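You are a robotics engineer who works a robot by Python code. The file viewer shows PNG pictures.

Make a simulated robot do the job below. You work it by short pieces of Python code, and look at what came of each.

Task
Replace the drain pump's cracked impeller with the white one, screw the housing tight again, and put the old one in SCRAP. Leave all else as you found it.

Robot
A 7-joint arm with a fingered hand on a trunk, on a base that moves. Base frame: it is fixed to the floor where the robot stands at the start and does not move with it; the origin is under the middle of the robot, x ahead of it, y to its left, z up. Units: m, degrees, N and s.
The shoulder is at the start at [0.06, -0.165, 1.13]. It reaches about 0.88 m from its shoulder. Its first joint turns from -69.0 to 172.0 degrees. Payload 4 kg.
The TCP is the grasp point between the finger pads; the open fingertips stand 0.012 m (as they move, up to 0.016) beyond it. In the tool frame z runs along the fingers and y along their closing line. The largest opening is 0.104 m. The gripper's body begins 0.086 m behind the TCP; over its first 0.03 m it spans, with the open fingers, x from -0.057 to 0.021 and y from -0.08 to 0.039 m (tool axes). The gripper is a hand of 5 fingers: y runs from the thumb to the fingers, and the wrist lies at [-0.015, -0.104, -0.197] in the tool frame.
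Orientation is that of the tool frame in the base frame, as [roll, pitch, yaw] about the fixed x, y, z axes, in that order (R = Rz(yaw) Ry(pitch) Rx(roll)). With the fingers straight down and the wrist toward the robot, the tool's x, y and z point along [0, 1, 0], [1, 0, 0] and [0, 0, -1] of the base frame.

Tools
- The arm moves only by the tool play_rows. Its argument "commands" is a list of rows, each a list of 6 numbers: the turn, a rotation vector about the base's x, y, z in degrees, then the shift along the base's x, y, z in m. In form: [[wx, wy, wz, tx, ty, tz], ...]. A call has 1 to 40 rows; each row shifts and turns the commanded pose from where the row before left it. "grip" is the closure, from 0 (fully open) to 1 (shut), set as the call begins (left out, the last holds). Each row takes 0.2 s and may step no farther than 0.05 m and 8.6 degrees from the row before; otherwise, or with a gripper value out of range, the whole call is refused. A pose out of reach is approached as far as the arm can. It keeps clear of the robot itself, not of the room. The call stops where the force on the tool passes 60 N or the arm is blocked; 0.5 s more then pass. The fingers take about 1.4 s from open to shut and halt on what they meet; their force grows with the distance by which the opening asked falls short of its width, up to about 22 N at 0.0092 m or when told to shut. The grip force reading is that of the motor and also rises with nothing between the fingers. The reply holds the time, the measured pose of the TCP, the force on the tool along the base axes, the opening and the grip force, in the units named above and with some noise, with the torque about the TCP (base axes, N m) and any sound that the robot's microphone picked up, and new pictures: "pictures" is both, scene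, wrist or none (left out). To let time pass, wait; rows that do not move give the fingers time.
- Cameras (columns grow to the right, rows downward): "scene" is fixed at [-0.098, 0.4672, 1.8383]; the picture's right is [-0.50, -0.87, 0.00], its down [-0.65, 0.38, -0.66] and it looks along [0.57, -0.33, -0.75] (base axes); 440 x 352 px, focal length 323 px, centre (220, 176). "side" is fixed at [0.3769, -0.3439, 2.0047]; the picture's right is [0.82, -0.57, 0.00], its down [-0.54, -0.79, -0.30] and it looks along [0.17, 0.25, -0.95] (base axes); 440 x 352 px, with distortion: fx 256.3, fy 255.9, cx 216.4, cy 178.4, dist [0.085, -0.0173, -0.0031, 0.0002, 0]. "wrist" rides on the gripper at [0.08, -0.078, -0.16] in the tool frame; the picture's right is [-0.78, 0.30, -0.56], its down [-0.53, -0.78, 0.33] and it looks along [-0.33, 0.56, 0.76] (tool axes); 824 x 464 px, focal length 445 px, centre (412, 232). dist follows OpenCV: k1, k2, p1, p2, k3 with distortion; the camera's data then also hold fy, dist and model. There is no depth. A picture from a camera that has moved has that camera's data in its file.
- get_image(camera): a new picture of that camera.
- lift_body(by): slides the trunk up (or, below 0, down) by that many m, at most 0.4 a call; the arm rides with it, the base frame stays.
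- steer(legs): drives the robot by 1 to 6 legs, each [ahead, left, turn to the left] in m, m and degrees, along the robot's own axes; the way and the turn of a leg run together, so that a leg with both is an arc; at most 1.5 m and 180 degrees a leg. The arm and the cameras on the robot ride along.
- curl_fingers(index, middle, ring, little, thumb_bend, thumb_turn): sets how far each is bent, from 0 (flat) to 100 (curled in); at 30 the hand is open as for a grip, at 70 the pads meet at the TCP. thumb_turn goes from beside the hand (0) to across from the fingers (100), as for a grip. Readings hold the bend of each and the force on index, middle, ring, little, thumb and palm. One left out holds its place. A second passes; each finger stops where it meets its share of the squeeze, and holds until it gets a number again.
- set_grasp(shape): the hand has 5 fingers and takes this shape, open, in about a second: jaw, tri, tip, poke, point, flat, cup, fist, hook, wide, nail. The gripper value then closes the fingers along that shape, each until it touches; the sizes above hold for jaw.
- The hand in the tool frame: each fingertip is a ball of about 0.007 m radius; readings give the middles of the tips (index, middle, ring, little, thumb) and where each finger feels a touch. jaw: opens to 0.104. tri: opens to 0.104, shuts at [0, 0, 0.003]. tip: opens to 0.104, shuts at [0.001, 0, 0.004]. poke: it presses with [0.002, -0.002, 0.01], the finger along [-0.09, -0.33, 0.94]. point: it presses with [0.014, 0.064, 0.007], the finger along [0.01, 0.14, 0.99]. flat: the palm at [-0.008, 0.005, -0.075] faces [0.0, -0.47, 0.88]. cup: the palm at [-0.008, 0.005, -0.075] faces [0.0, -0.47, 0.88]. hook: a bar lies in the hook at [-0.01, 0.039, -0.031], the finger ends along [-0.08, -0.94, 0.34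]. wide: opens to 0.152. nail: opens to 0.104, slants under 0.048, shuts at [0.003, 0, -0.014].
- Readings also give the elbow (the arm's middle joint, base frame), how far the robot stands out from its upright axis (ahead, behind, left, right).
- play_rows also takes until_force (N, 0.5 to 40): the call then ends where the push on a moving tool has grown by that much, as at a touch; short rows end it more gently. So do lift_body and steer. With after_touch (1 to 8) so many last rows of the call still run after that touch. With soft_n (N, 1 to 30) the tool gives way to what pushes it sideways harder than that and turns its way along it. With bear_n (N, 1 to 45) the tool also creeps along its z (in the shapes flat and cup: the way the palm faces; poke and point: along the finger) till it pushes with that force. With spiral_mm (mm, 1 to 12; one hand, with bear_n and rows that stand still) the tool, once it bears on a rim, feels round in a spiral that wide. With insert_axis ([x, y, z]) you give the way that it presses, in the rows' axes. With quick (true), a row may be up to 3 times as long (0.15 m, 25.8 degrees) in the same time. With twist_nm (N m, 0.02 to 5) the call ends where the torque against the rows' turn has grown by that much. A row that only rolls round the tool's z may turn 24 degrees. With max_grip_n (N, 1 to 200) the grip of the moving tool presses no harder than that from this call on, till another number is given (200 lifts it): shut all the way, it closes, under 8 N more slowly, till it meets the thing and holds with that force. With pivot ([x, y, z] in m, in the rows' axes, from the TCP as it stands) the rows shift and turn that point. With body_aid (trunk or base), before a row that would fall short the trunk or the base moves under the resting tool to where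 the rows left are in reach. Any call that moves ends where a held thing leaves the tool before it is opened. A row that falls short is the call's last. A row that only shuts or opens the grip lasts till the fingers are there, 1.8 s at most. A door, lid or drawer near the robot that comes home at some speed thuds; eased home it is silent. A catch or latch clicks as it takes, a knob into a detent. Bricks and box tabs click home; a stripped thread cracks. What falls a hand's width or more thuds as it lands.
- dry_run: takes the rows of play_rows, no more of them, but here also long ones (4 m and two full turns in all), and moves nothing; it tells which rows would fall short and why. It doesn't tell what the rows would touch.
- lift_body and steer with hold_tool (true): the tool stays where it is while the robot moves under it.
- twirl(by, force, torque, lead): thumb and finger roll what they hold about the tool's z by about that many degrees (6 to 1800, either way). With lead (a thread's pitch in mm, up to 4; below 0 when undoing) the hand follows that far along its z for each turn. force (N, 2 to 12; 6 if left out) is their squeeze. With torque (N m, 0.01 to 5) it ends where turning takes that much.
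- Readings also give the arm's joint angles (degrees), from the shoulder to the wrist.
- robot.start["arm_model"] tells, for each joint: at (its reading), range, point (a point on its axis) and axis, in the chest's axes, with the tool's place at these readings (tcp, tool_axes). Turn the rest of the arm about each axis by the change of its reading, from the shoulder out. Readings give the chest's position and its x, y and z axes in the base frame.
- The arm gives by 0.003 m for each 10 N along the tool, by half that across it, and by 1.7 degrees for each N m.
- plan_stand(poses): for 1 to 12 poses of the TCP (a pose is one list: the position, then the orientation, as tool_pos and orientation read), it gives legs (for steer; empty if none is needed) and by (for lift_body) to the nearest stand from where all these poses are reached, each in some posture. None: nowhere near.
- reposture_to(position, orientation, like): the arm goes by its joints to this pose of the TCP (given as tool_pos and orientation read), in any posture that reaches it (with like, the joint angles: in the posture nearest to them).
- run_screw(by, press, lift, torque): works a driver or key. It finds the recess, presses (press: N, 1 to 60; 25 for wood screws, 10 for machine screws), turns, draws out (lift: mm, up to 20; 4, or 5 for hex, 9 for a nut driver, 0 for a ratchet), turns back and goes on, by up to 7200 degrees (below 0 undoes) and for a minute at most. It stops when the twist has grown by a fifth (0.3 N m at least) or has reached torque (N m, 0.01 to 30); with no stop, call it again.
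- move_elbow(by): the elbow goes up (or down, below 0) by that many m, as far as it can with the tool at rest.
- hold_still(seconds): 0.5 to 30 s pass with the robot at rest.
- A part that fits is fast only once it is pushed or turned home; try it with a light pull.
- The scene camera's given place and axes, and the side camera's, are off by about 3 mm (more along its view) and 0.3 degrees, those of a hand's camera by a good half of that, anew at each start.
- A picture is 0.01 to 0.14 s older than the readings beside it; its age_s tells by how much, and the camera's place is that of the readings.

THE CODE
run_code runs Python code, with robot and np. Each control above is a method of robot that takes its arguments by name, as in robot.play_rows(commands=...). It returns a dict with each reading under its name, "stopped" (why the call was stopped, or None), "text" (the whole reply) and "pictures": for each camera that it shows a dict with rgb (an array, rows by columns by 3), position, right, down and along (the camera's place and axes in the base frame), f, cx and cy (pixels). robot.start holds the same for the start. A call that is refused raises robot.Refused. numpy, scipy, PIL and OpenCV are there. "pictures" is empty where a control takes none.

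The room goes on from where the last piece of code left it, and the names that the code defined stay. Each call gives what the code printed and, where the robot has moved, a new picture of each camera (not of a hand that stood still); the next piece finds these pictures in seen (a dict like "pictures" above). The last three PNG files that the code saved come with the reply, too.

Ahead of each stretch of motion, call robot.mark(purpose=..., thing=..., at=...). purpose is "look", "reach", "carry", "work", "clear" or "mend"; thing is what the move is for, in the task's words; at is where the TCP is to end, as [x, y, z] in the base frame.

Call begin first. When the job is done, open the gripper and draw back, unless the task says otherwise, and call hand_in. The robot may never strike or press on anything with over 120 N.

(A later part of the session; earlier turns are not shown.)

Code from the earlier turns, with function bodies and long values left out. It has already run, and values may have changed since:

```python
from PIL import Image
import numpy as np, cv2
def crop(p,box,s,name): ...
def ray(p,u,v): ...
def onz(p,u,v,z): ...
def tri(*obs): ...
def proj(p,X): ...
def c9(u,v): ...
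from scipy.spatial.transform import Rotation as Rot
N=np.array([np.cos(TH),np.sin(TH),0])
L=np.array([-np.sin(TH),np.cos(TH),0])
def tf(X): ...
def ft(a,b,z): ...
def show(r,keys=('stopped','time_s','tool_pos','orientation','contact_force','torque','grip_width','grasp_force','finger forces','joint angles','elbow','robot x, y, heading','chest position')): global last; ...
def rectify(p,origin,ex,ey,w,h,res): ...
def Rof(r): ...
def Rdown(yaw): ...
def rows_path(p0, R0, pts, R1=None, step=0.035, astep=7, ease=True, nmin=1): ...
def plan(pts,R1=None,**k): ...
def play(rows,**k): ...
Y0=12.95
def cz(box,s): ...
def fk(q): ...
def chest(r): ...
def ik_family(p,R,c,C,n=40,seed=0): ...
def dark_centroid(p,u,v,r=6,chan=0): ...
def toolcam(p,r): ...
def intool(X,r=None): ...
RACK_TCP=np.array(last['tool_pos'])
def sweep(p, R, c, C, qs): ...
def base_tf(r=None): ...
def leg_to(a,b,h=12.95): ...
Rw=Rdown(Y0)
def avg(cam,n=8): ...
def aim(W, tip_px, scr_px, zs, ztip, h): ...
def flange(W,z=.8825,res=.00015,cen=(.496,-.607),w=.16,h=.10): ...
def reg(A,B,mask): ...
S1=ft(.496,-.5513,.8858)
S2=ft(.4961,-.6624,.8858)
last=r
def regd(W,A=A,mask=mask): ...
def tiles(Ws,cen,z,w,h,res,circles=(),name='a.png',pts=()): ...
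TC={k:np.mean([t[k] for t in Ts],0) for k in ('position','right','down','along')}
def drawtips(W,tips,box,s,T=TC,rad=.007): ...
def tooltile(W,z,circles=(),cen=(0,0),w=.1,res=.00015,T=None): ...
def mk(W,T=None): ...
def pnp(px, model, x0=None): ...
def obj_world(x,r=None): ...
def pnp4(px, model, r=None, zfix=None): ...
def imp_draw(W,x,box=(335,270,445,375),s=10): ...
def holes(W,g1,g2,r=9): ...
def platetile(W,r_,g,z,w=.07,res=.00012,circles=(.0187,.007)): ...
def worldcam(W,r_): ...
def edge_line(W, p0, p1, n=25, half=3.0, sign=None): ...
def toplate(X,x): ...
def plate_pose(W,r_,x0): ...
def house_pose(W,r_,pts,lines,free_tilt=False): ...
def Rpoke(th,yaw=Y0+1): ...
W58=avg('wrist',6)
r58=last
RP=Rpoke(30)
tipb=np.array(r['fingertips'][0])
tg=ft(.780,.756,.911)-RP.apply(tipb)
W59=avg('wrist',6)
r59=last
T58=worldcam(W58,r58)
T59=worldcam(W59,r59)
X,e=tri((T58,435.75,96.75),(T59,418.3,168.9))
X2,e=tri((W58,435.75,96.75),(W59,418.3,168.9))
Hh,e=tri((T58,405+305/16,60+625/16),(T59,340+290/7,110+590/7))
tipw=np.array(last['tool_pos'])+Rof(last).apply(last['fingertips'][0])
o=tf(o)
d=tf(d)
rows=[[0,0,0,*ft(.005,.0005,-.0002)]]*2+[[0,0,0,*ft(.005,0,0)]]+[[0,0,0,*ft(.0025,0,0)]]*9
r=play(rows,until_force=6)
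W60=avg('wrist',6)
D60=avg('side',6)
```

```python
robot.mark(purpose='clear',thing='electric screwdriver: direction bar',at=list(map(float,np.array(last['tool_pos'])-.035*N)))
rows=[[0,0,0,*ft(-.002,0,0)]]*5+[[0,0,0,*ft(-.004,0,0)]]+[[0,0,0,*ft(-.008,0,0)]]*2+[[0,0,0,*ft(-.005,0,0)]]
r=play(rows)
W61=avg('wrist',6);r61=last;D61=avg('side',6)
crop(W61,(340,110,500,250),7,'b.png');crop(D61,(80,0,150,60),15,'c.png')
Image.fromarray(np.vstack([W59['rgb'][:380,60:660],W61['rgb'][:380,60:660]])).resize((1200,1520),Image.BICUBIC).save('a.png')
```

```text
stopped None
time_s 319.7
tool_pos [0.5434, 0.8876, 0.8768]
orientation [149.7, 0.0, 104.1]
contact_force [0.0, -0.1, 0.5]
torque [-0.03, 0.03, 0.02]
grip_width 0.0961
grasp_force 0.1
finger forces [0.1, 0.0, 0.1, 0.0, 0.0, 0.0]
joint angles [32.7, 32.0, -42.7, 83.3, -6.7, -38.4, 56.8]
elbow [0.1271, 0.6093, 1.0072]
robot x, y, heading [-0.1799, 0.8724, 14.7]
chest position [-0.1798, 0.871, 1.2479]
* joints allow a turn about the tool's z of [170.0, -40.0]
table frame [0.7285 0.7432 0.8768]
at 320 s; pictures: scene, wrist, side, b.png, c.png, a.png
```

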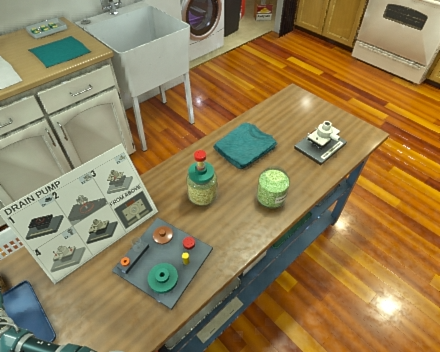

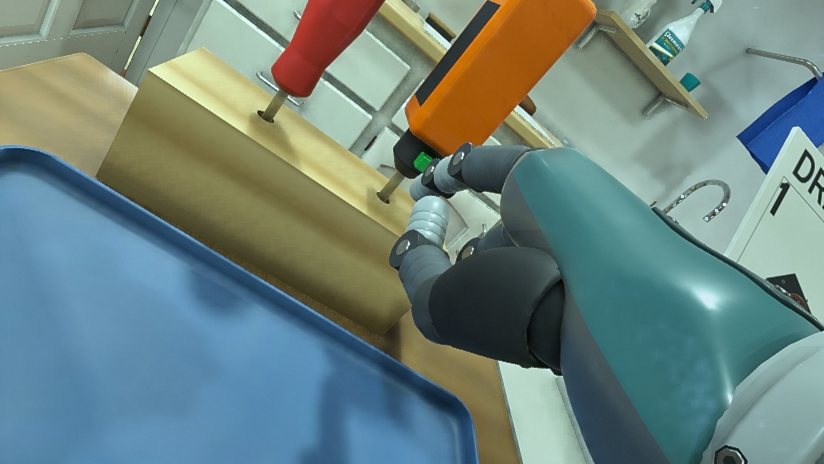

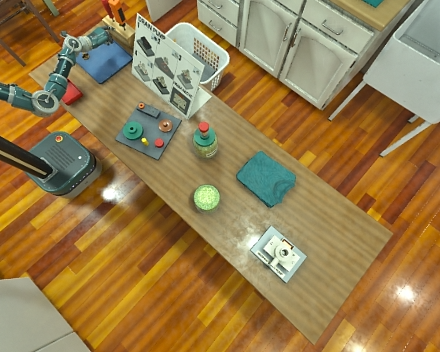

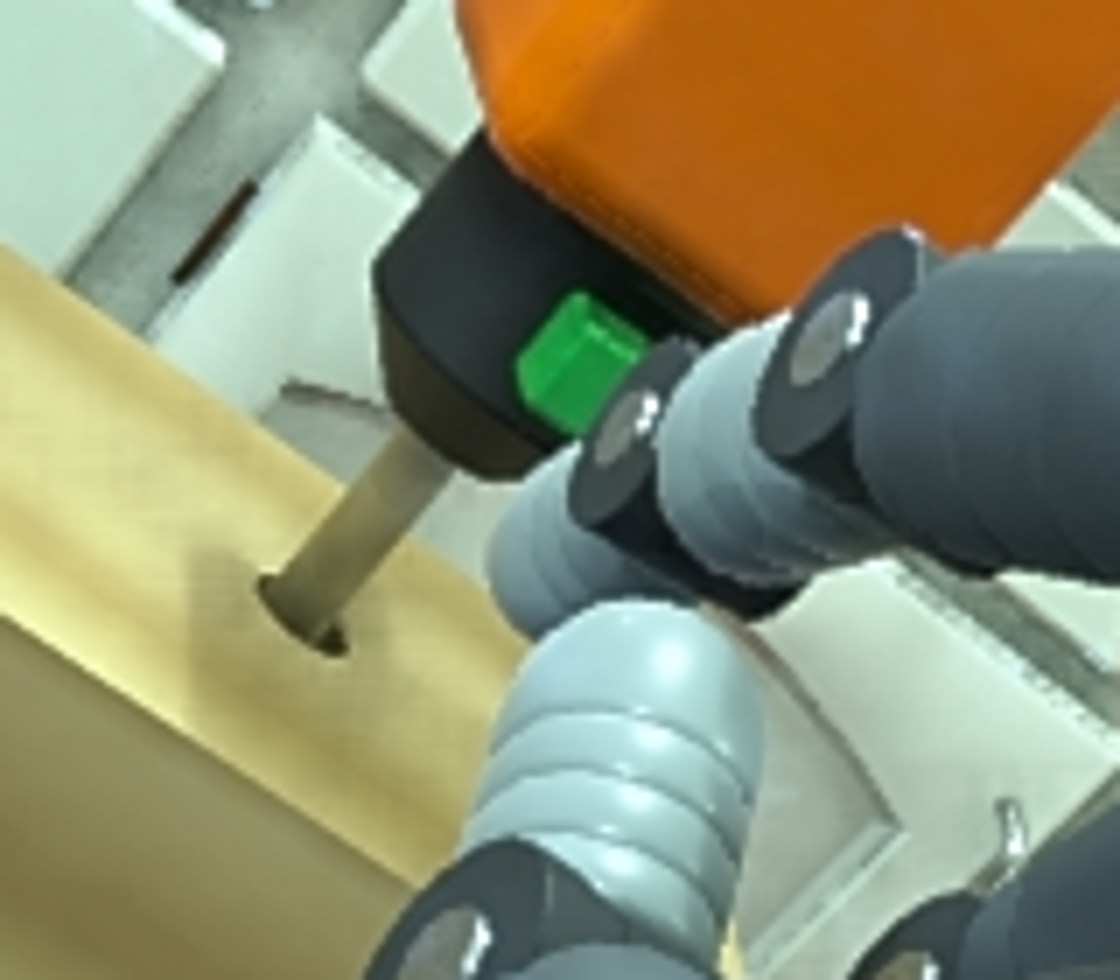

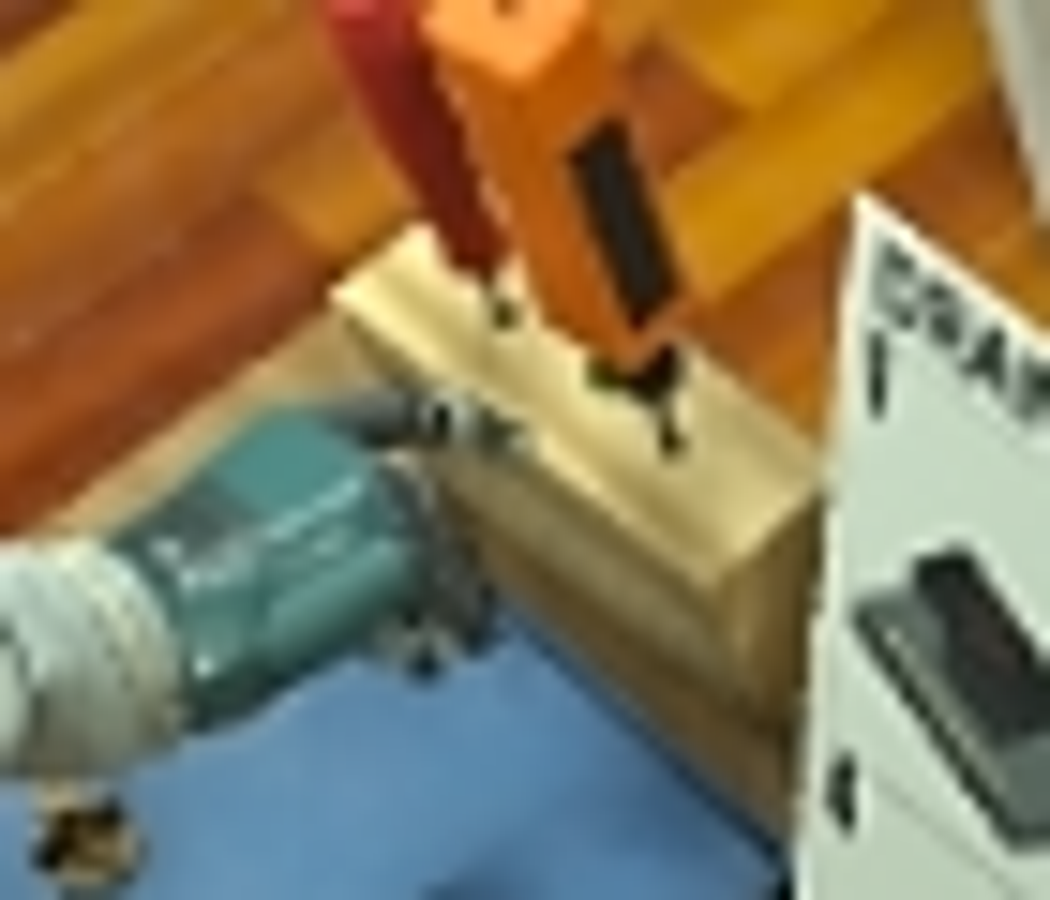

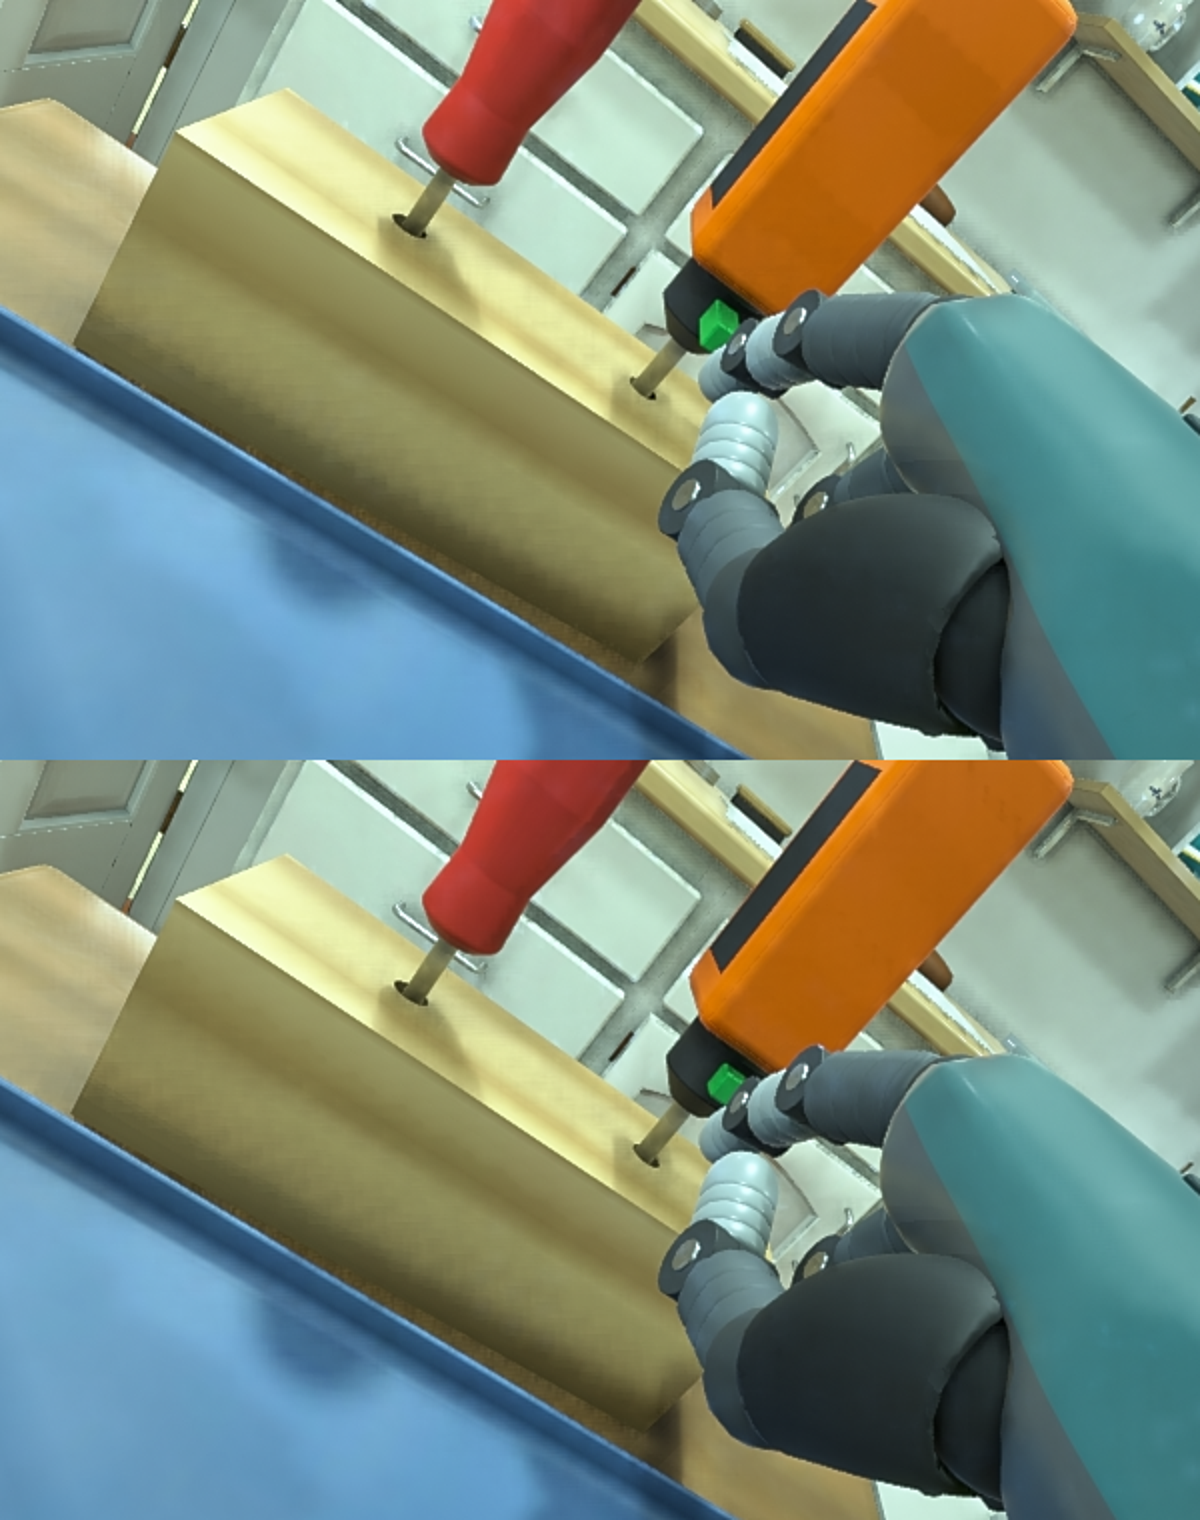

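```python
robot.mark(purpose='reach',thing='electric screwdriver in the rack',at=list(map(float,RACK_TCP)))
rows=plan([ft(.715,.745,.98),ft(.73,.752,1.075),ft(.79,.757,1.085)],Rdown(Y0+8),step=.03)
p0=np.array(last['tool_pos']);Rr_=Rof(last)
for row in rows:
    p0=p0+row[3:];Rr_=Rot.from_rotvec(row[:3],degrees=True)*Rr_;print(tf(p0+Rr_.apply([.014,.07,.0])),end=' ')
print(robot.dry_run(commands=rows)['text'])
r=play(rows)
r=robot.set_grasp(shape='tri');show(r);print(r['fingertips'])
W62=avg('wrist',6);r62=last
Image.fromarray(tooltile(W62,last['tool_pos'][2]-1.0255,(),w=.16,res=.00016)).save('a.png')
```

```text
[0.7878 0.7591 0.9227] [0.7859 0.7605 0.9462] [0.7842 0.762  0.9696] [0.7838 0.7637 0.9931] [0.7853 0.7659 1.0165] [0.7889 0.7686 1.0397] [0.7959 0.7716 1.0622] [0.8118 0.775  1.08  ] [0.8374 0.7783 1.0846] [0.8521 0.78   1.0849] [0.8574 0.7806 1.085 ] every row is in reach
fingertips at the last pose, as now bent (base frame): [[0.654, 0.949, 1.085], [0.598, 0.903, 1.143], [0.601, 0.888, 1.148], [0.604, 0.876, 1.152], [0.623, 0.942, 1.112]]
stopped None
time_s 322.5
tool_pos [0.6019, 0.9134, 1.0862]
orientation [-179.7, 0.1, 111.0]
contact_force [0.3, 0.3, 0.3]
torque [-0.01, 0.01, -0.01]
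grip_width 0.0961
grasp_force 0.0
finger forces [0.0, 0.0, 0.1, 0.0, 0.1, 0.0]
joint angles [75.8, 21.9, -46.7, 54.6, 45.9, -75.1, 14.2]
elbow [0.2512, 0.6975, 1.1841]
robot x, y, heading [-0.1799, 0.8723, 14.7]
chest position [-0.1793, 0.8721, 1.2492]
* joints allow a turn about the tool's z of [70.0, -40.0]
table frame [0.7913 0.7553 1.0862]
stopped None
time_s 323.4
tool_pos [0.6019, 0.9132, 1.0858]
orientation [-179.8, 0.1, 110.9]
contact_force [-0.1, 0.2, 0.5]
torque [-0.01, -0.01, 0.0]
grip_width 0.099
grasp_force 0.1
finger forces [0.1, 0.1, 0.1, 0.0, 0.0, 0.0]
joint angles [75.7, 21.9, -46.7, 54.7, 45.9, -75.1, 14.3]
elbow [0.2496, 0.6983, 1.1815]
robot x, y, heading [-0.1799, 0.8723, 14.7]
chest position [-0.1794, 0.8721, 1.2492]
table frame [0.7912 0.7551 1.0858]
[[0.0093, 0.0596, 0.0029], [-0.0096, 0.0561, 0.0037], [-0.0258, -0.0081, -0.0542], [-0.037, -0.0087, -0.0622], [0.001, -0.0562, 0.0038]]
at 323 s; pictures: scene, wrist, side, a.png
```

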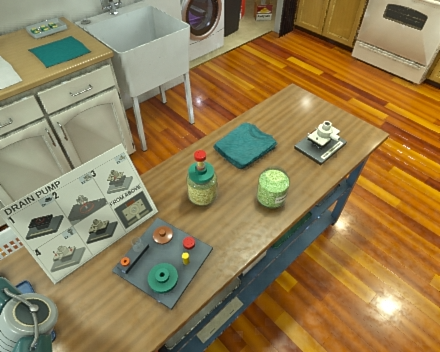

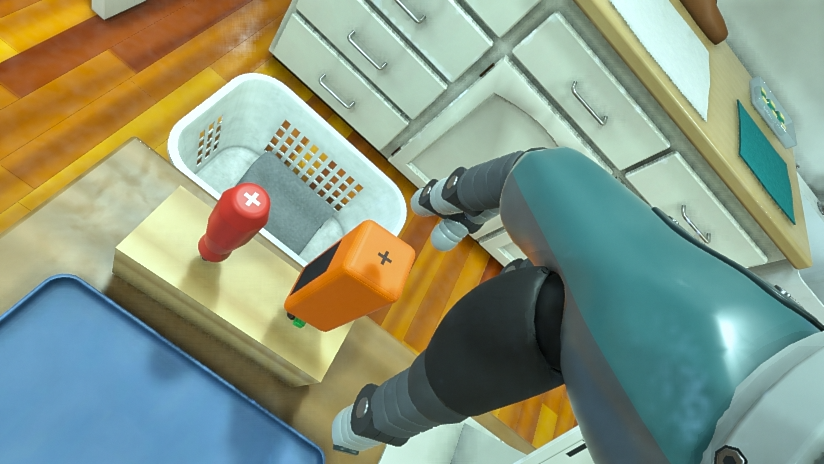

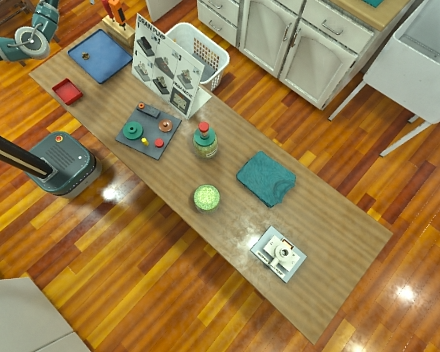

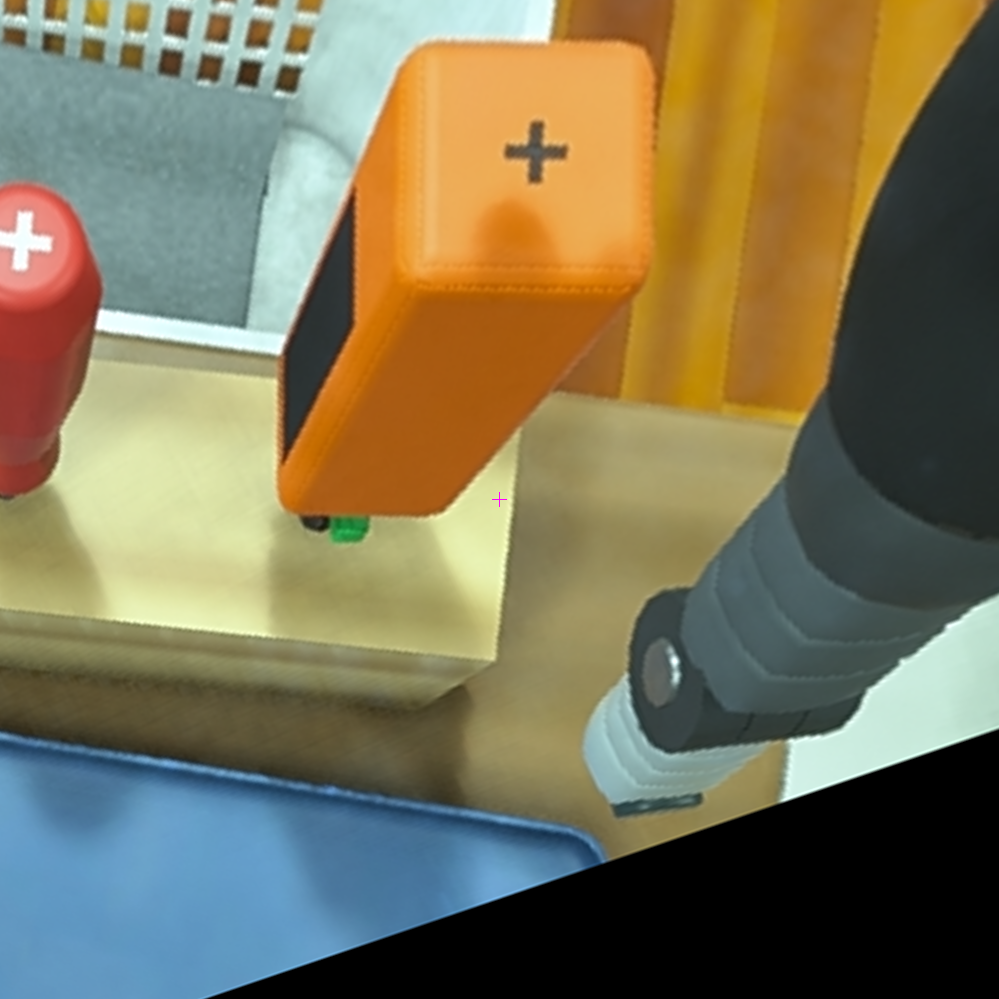

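```python
RD=Rdown(Y0+8.3)
g=ft(.8392,.7563,.991)
rows=plan([g+[0,0,.085],g],RD,step=.022)
print(robot.dry_run(commands=rows)['text'])
r=play(rows,grip=0.15)
W63=avg('wrist',3);r63=last
Image.fromarray(tooltile(W63,last['tool_pos'][2]-1.0255,(),w=.08,res=.0001)).save('a.png')
```

```text
every row is in reach
fingertips at the last pose, as now bent (base frame): [[0.699, 0.956, 0.987], [0.703, 0.938, 0.986], [0.649, 0.9, 1.045], [0.652, 0.889, 1.052], [0.595, 0.907, 0.987]]
stopped None
time_s 325.8
tool_pos [0.6491, 0.927, 0.9892]
orientation [-179.8, 0.1, 110.9]
contact_force [0.7, 0.3, 0.0]
torque [0.01, 0.0, 0.0]
grip_width 0.0894
grasp_force 0.1
finger forces [0.0, 0.0, 0.1, 0.0, 0.0, 0.0]
joint angles [77.7, 9.2, -45.3, 21.4, 45.7, -55.7, 0.1]
elbow [0.2504, 0.7725, 1.1893]
robot x, y, heading [-0.1799, 0.8723, 14.7]
chest position [-0.1792, 0.8726, 1.2492]
* joints allow a turn about the tool's z of [30.0, 0.0]
table frame [0.8403 0.758  0.9892]
at 326 s; pictures: scene, wrist, side, a.png
```

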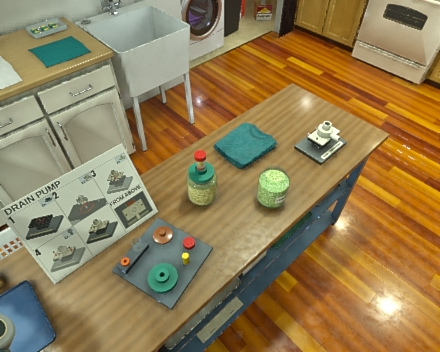

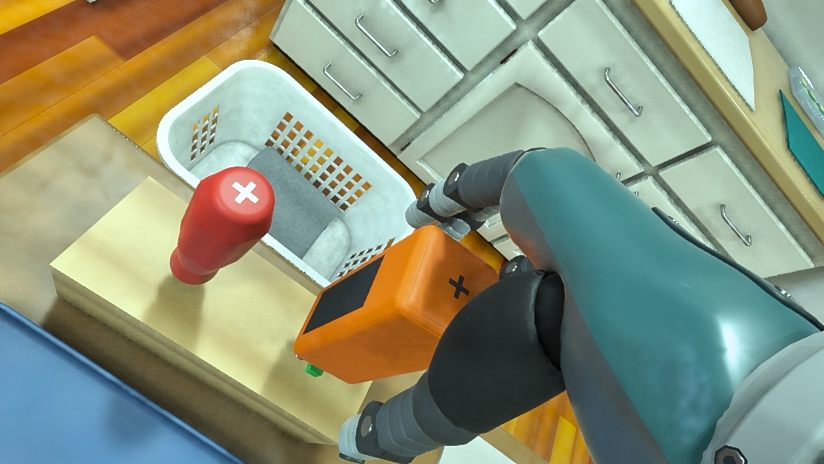

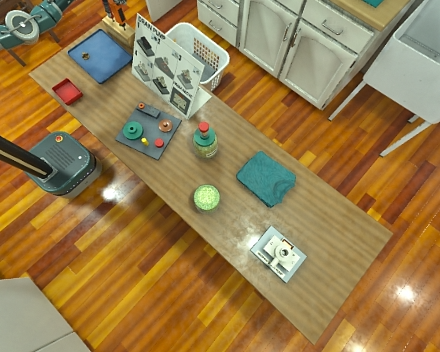

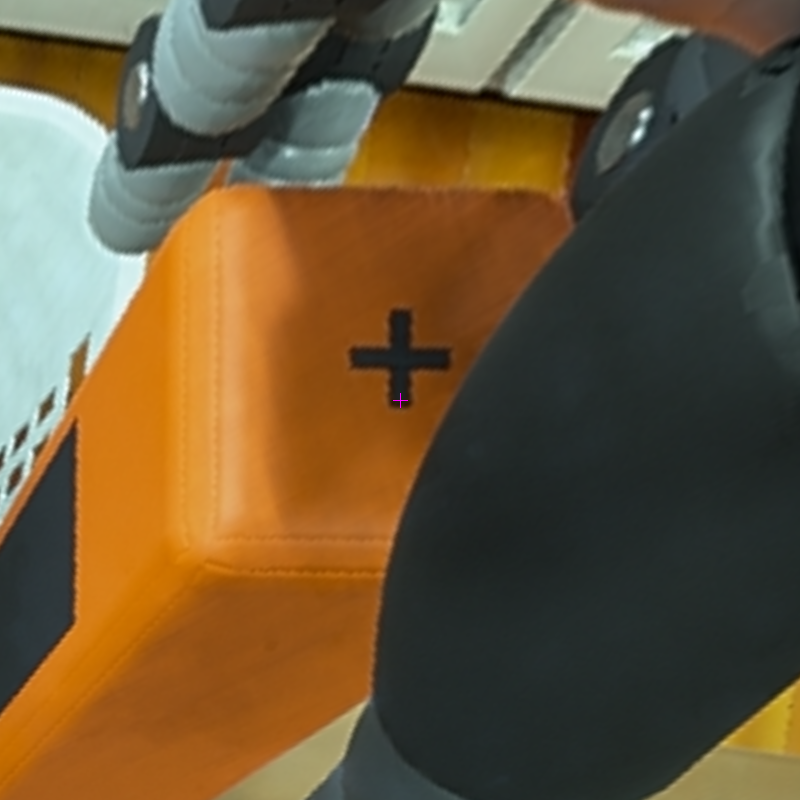

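```python
d=ft(-.001,-.001,0)
r=play([[0,0,0,*d]])
r=play([[0]*6],grip=1.0)
if r['grasp_force']<18: r=play([[0]*6]*3)
print(r['fingertips'])
RACK2=np.array(last['tool_pos'])
robot.mark(purpose='carry',thing='electric screwdriver, to the pump housing screws',at=list(map(float,S1+[0,0,.195])))
r=play([[0,0,0,0,0,d] for d in (.004,.008,.012,.016,.018,.018,.014,.006)])
W64=avg('wrist',6);r64=last;D64=avg('side',6)
crop(W64,(235,325,345,405),12,'a.png');crop(D64,(80,0,150,60),15,'c.png')
Image.fromarray(tooltile(W64,-.036,(),w=.08,res=.0001)).save('b.png')
```

```text
stopped None
time_s 327.2
tool_pos [0.6466, 0.9241, 0.9909]
orientation [-179.9, 0.1, 110.9]
contact_force [0.3, -0.2, 0.4]
torque [-0.01, 0.01, -0.01]
grip_width 0.0894
grasp_force 0.0
finger forces [0.0, 0.1, 0.0, 0.0, 0.0, 0.1]
joint angles [76.2, 11.0, -45.6, 26.3, 45.1, -57.4, 2.3]
elbow [0.2467, 0.7631, 1.181]
robot x, y, heading [-0.1799, 0.8724, 14.7]
chest position [-0.1792, 0.8723, 1.2492]
* joints allow a turn about the tool's z of [40.0, -10.0]
table frame [0.8372 0.7557 0.9909]
stopped None
time_s 330.1
tool_pos [0.6456, 0.9242, 0.9905]
orientation [-179.8, 0.1, 110.9]
contact_force [0.9, 0.8, 0.3]
torque [0.01, 0.0, -0.01]
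grip_width 0.0335
grasp_force 22.6
finger forces [12.1, 9.0, 0.1, 0.1, 20.9, 0.1]
joint angles [76.0, 11.1, -45.6, 26.5, 45.1, -57.5, 2.4]
elbow [0.2462, 0.7629, 1.1787]
robot x, y, heading [-0.1799, 0.8723, 14.7]
chest position [-0.1791, 0.8725, 1.2491]
* mean force [0.29, 0.06, 0.1]
* touch [[0.009, 0.0194, 0.0043], [-0.0095, 0.0205, 0.0028], None, None, [-0.0004, -0.0218, 0.003]]
* joints allow a turn about the tool's z of [40.0, -10.0]
table frame [0.8363 0.756  0.9905]
[[0.0096, 0.0237, 0.0036], [-0.0088, 0.0249, 0.0022], [-0.0238, -0.0075, -0.0611], [-0.0361, -0.0073, -0.0664], [-0.0019, -0.0269, 0.003]]
stopped None
time_s 332.1
tool_pos [0.6464, 0.9246, 1.0862]
orientation [-179.8, 0.1, 110.9]
contact_force [-0.3, 0.9, -2.8]
torque [0.01, -0.03, -0.02]
grip_width 0.0333
grasp_force 22.2
finger forces [12.0, 8.8, 0.1, 0.0, 20.7, 0.1]
joint angles [84.0, 11.1, -44.0, 27.4, 44.7, -66.5, 2.4]
elbow [0.2536, 0.7668, 1.2276]
robot x, y, heading [-0.1799, 0.8723, 14.7]
chest position [-0.1778, 0.8723, 1.2471]
* touch [[0.0094, 0.0198, 0.0046], [-0.009, 0.0203, 0.0034], None, None, [0.0, -0.0222, 0.0032]]
* joints allow a turn about the tool's z of [40.0, -10.0]
table frame [0.8372 0.7562 1.0862]
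at 332 s; pictures: scene, wrist, side, a.png, c.png, b.png
```

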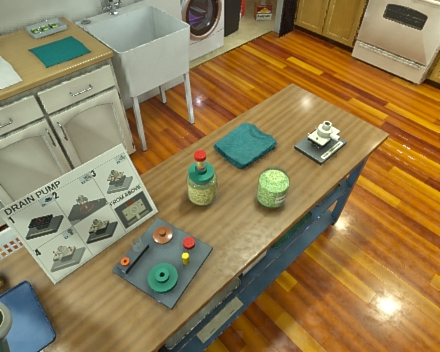

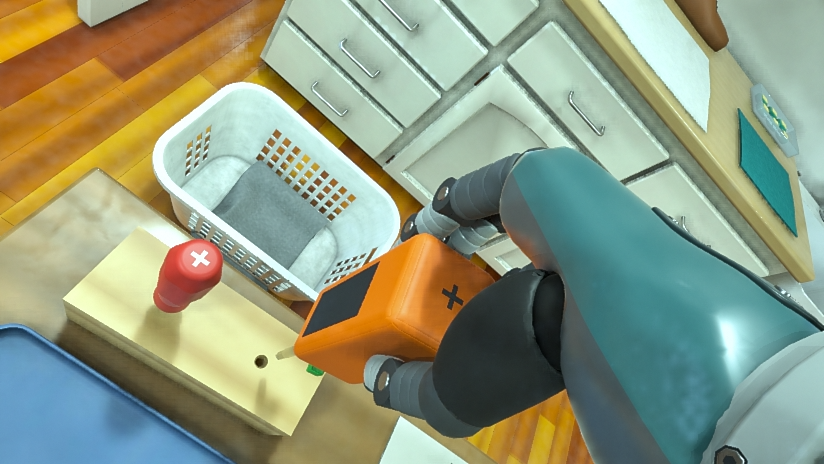

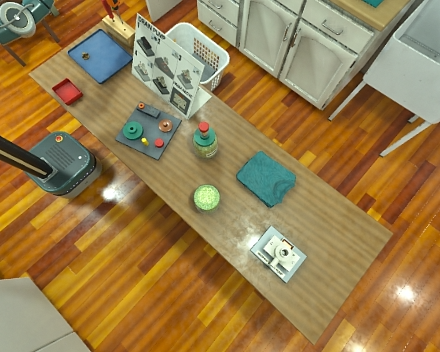

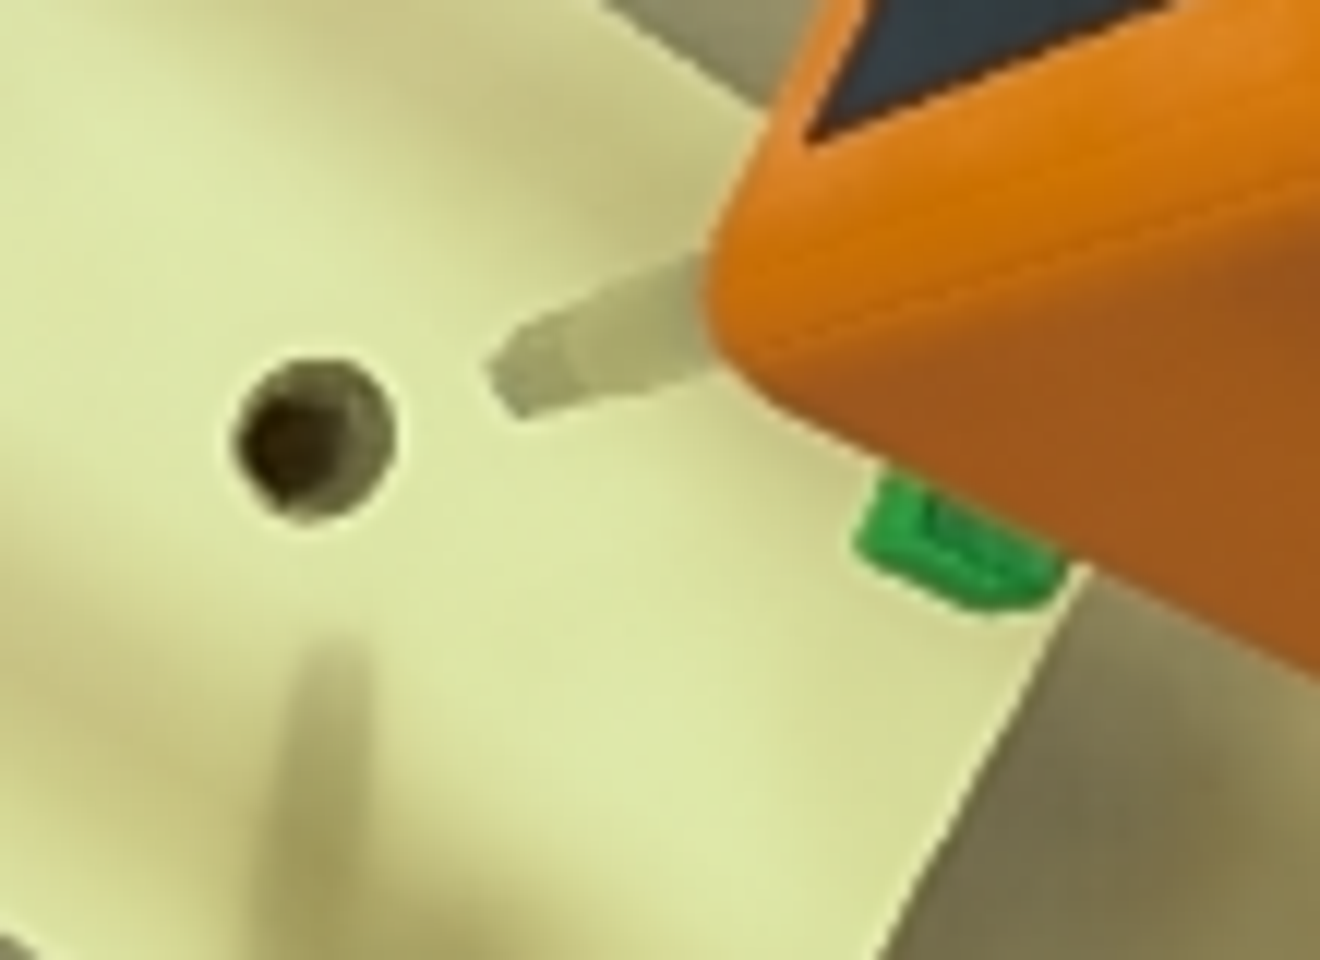

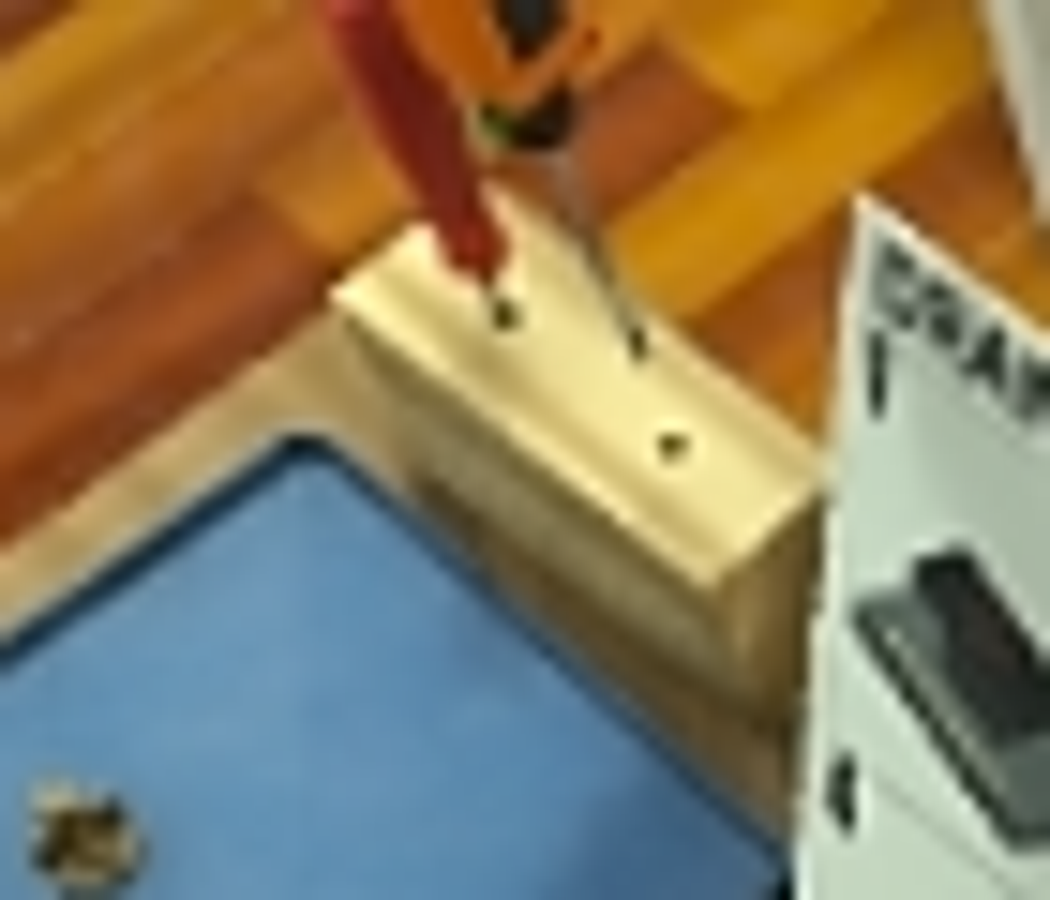

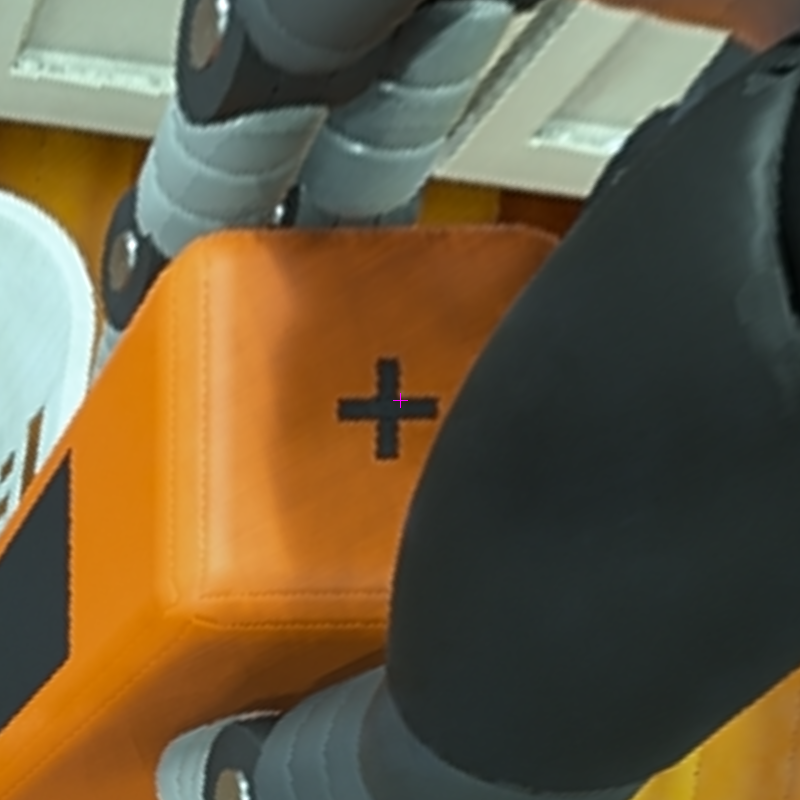

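```python
HOLE2=onz(worldcam(W64,r64),235+315/12,325+440/12,.87);print(tf(HOLE2))
TIP=onz(TC,278.3,356.5,.181);print(TIP)
r=robot.lift_body(by=0.14);show(r)
RS=Rot.from_rotvec(1.3*L,degrees=True)*Rw;print(tf(RS.apply(TIP)))
r=play(plan([ft(.52,.757,1.17)],RS,step=.04))
leg=leg_to(0.0,-0.38);print(leg)
r=robot.steer(legs=[leg]);show(r);print(base_tf())
W65=avg('wrist',6);r65=last
crop(W65,(235,320,425,464),7,'a.png')
```

```text
[0.8415 0.755  0.87  ]
[-0.0035  0.0058  0.181 ]
stopped None
time_s 334.5
tool_pos [0.6479, 0.9256, 1.2248]
orientation [179.9, -0.4, 111.1]
contact_force [0.5, 0.9, -3.0]
torque [-0.01, 0.0, 0.03]
grip_width 0.0326
grasp_force 21.7
finger forces [11.6, 9.3, 0.0, 0.1, 21.0, 0.0]
joint angles [84.0, 11.9, -46.8, 28.1, 47.7, -65.6, 3.0]
elbow [0.2544, 0.7598, 1.3668]
robot x, y, heading [-0.1799, 0.8723, 14.7]
chest position [-0.1775, 0.8717, 1.3897]
* touch [[0.0082, 0.0207, 0.0042], [-0.0094, 0.0204, 0.0038], None, None, [0.0, -0.0219, 0.0035]]
table frame [0.8388 0.7569 1.2248]
[ 0.0017 -0.0035 -0.1811]
stopped None
time_s 337.8
tool_pos [0.3349, 0.8544, 1.1692]
orientation [-178.5, 0.6, 103.1]
contact_force [0.8, 0.6, -3.5]
torque [-0.01, 0.0, 0.01]
grip_width 0.0324
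grasp_force 21.6
finger forces [11.7, 8.9, 0.1, 0.0, 20.6, 0.0]
joint angles [48.9, 49.0, -44.4, 126.4, 42.6, -96.8, 56.1]
elbow [0.1616, 0.5361, 1.2447]
robot x, y, heading [-0.1799, 0.8724, 14.7]
chest position [-0.1796, 0.8698, 1.3874]
* touch [[0.0078, 0.0198, 0.004], [-0.0083, 0.0201, 0.0039], None, None, [-0.0002, -0.022, 0.003]]
* joints allow a turn about the tool's z of [120.0, -230.0]
table frame [0.5179 0.7576 1.1692]
[-0.03958091479410738, -1.2700707496923962, -1.75]
stopped None
time_s 346.2
tool_pos [0.6038, -0.3886, 1.1689]
orientation [-178.5, 0.5, 101.8]
contact_force [-0.6, 0.5, -3.3]
torque [0.01, 0.06, 0.0]
grip_width 0.0323
grasp_force 22.1
finger forces [11.7, 9.2, 0.0, 0.0, 20.8, 0.1]
joint angles [49.0, 48.9, -44.5, 126.4, 42.5, -96.9, 56.2]
elbow [0.4217, -0.7009, 1.2415]
robot x, y, heading [0.082, -0.3586, 13.6]
chest position [0.0913, -0.3607, 1.3874]
* touch [[0.0083, 0.0192, 0.0036], [-0.0088, 0.0196, 0.0038], None, None, [0.0002, -0.0223, 0.0031]]
table frame [ 0.5014 -0.514   1.1689]
(np.float64(-0.0004480883972032164), np.float64(-0.36785562278805567), 13.6)
at 346 s; pictures: scene, wrist, side, a.png
```

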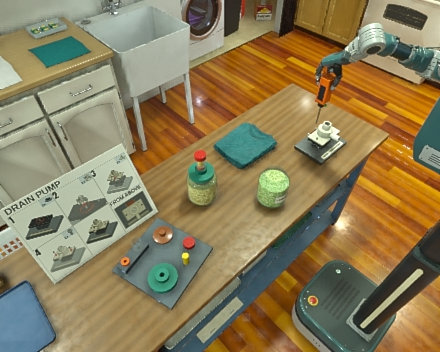

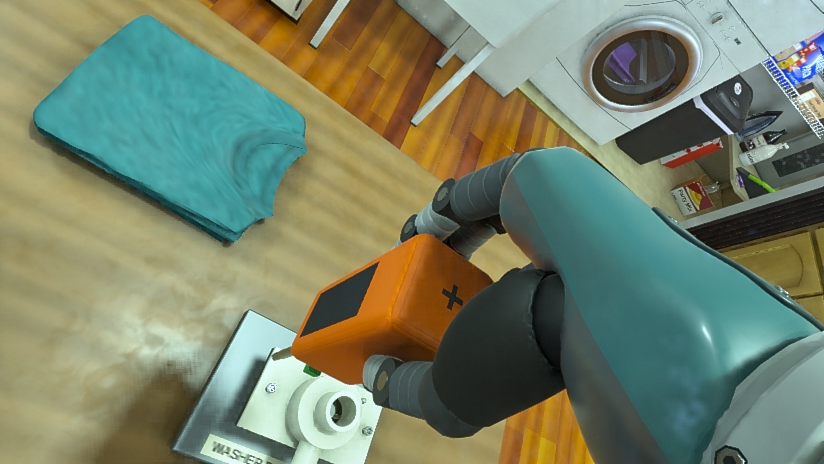

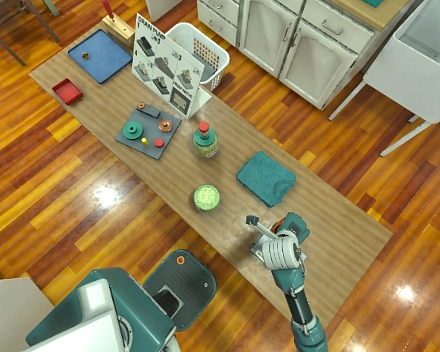

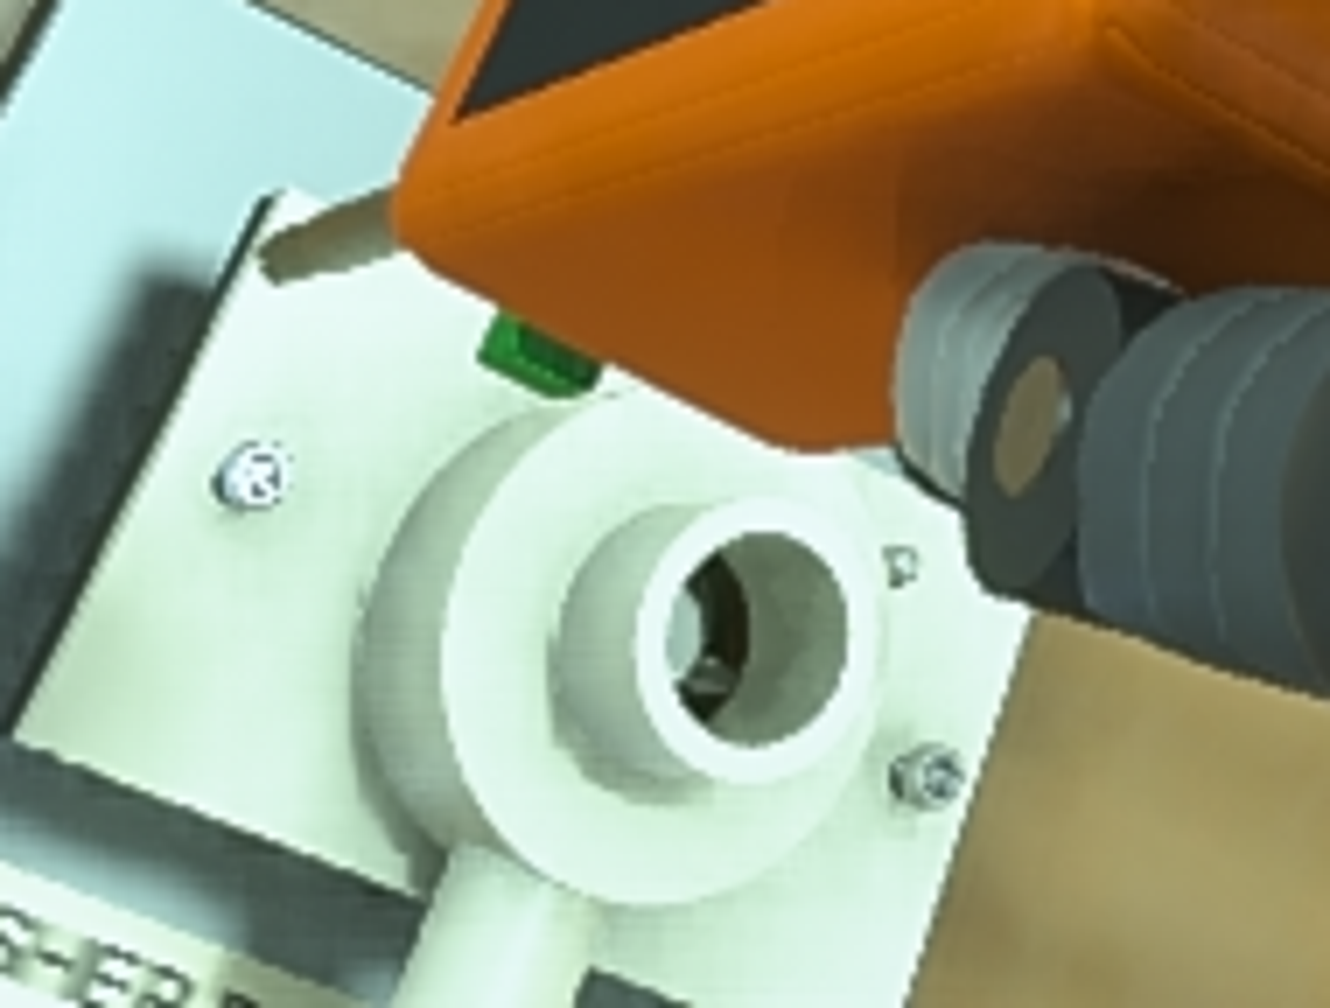

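```python
W66=avg('wrist',8)
Image.fromarray(W66['rgb']).save('w66.png')
crop(W66,(230,300,410,464),5,'w66c.png')
print(tf(np.array(last['tool_pos'])))
T=toolcam(W66,last)
print('tip',onz(T,274.0,356.5,.181))
print('S1',tf(onz(W66,272.3,388.0,.8915)),'S2',tf(onz(W66,368.9,431.3,.8915)))
print(tf(S1),tf(S2))
print(RS.as_euler('xyz',degrees=True), Rw.as_euler('xyz',degrees=True))
```

```text
[ 0.5014 -0.514   1.1689]
tip [0.0006 0.0052 0.181 ]
S1 [ 0.496  -0.5507  0.8915] S2 [ 0.4961 -0.6622  0.8915]
[ 0.496  -0.5513  0.8858] [ 0.4961 -0.6624  0.8858]
[-178.7    -0.    102.95] [180.     0.   102.95]
at 346 s; pictures: w66.png, w66c.png
```

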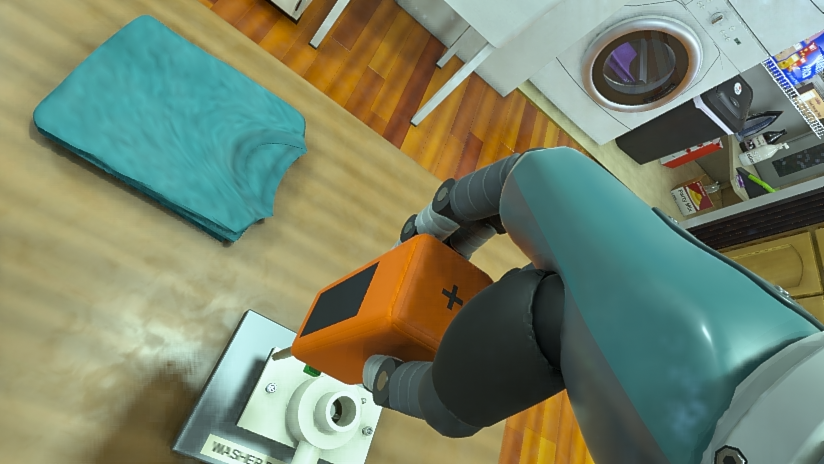

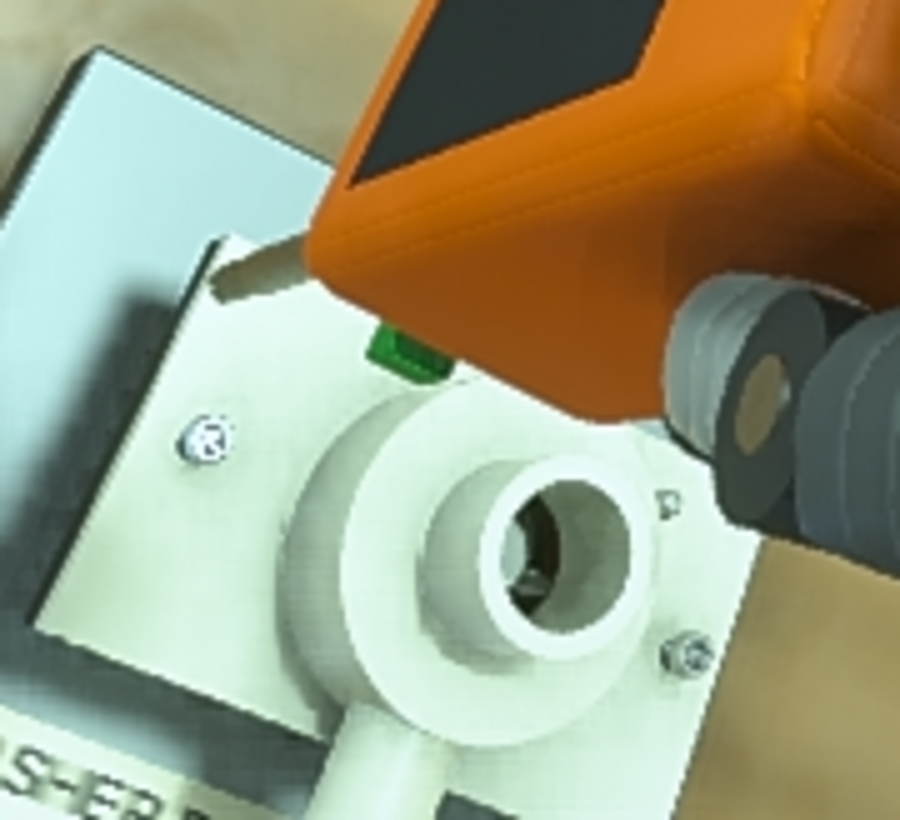

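```python
TIP=onz(TC,274.0,356.5,.181);print(TIP)
goal=ft(.496,-.5510,.8915+0.014)-RS.apply(TIP)
print(tf(goal))
p0=np.array(last['tool_pos'])
rows=plan([goal+[0,0,.035],goal],RS,step=.025)
d=robot.dry_run(commands=rows);print(d['text'][:400])
robot.mark(purpose='carry',thing='electric driver to the left housing screw',at=list(map(float,goal)))
r=play(rows)
W67=avg('wrist',8)
crop(W67,(235,320,325,400),10,'w67c.png')
print([q['tool_pos'] for q in W67['rs']])
```

```text
[-0.0006  0.0044  0.181 ]
[ 0.4957 -0.5504  1.0866]
every row is in reach
fingertips at the last pose, as now bent (base frame): [[0.628, -0.411, 1.083], [0.632, -0.429, 1.083], [0.609, -0.451, 1.152], [0.611, -0.462, 1.158], [0.58, -0.432, 1.085]]
stopped None
time_s 347.8
tool_pos [0.6057, -0.4238, 1.0871]
orientation [-178.7, -0.1, 102.7]
contact_force [0.0, -0.8, -3.2]
torque [0.02, -0.01, 0.02]
grip_width 0.0323
grasp_force 22.0
finger forces [11.7, 8.8, 0.0, 0.0, 20.6, 0.0]
joint angles [35.5, 56.6, -44.9, 124.5, 36.3, -80.2, 54.2]
elbow [0.3701, -0.742, 1.2326]
robot x, y, heading [0.082, -0.3584, 13.6]
chest position [0.0897, -0.3605, 1.388]
* touch [[0.0092, 0.0202, 0.0037], [-0.0086, 0.0203, 0.0043], None, None, [-0.0008, -0.022, 0.0032]]
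* joints allow a turn about the tool's z of [110.0, -220.0]
table frame [ 0.4953 -0.5488  1.0871]
Traceback (most recent call last):
  File "code90", line 11, in <module>
    print([q['tool_pos'] for q in W67['rs']])
           ~^^^^^^^^^^^^
KeyError: 'tool_pos'
at 348 s; pictures: scene, wrist, side, w67c.png
```

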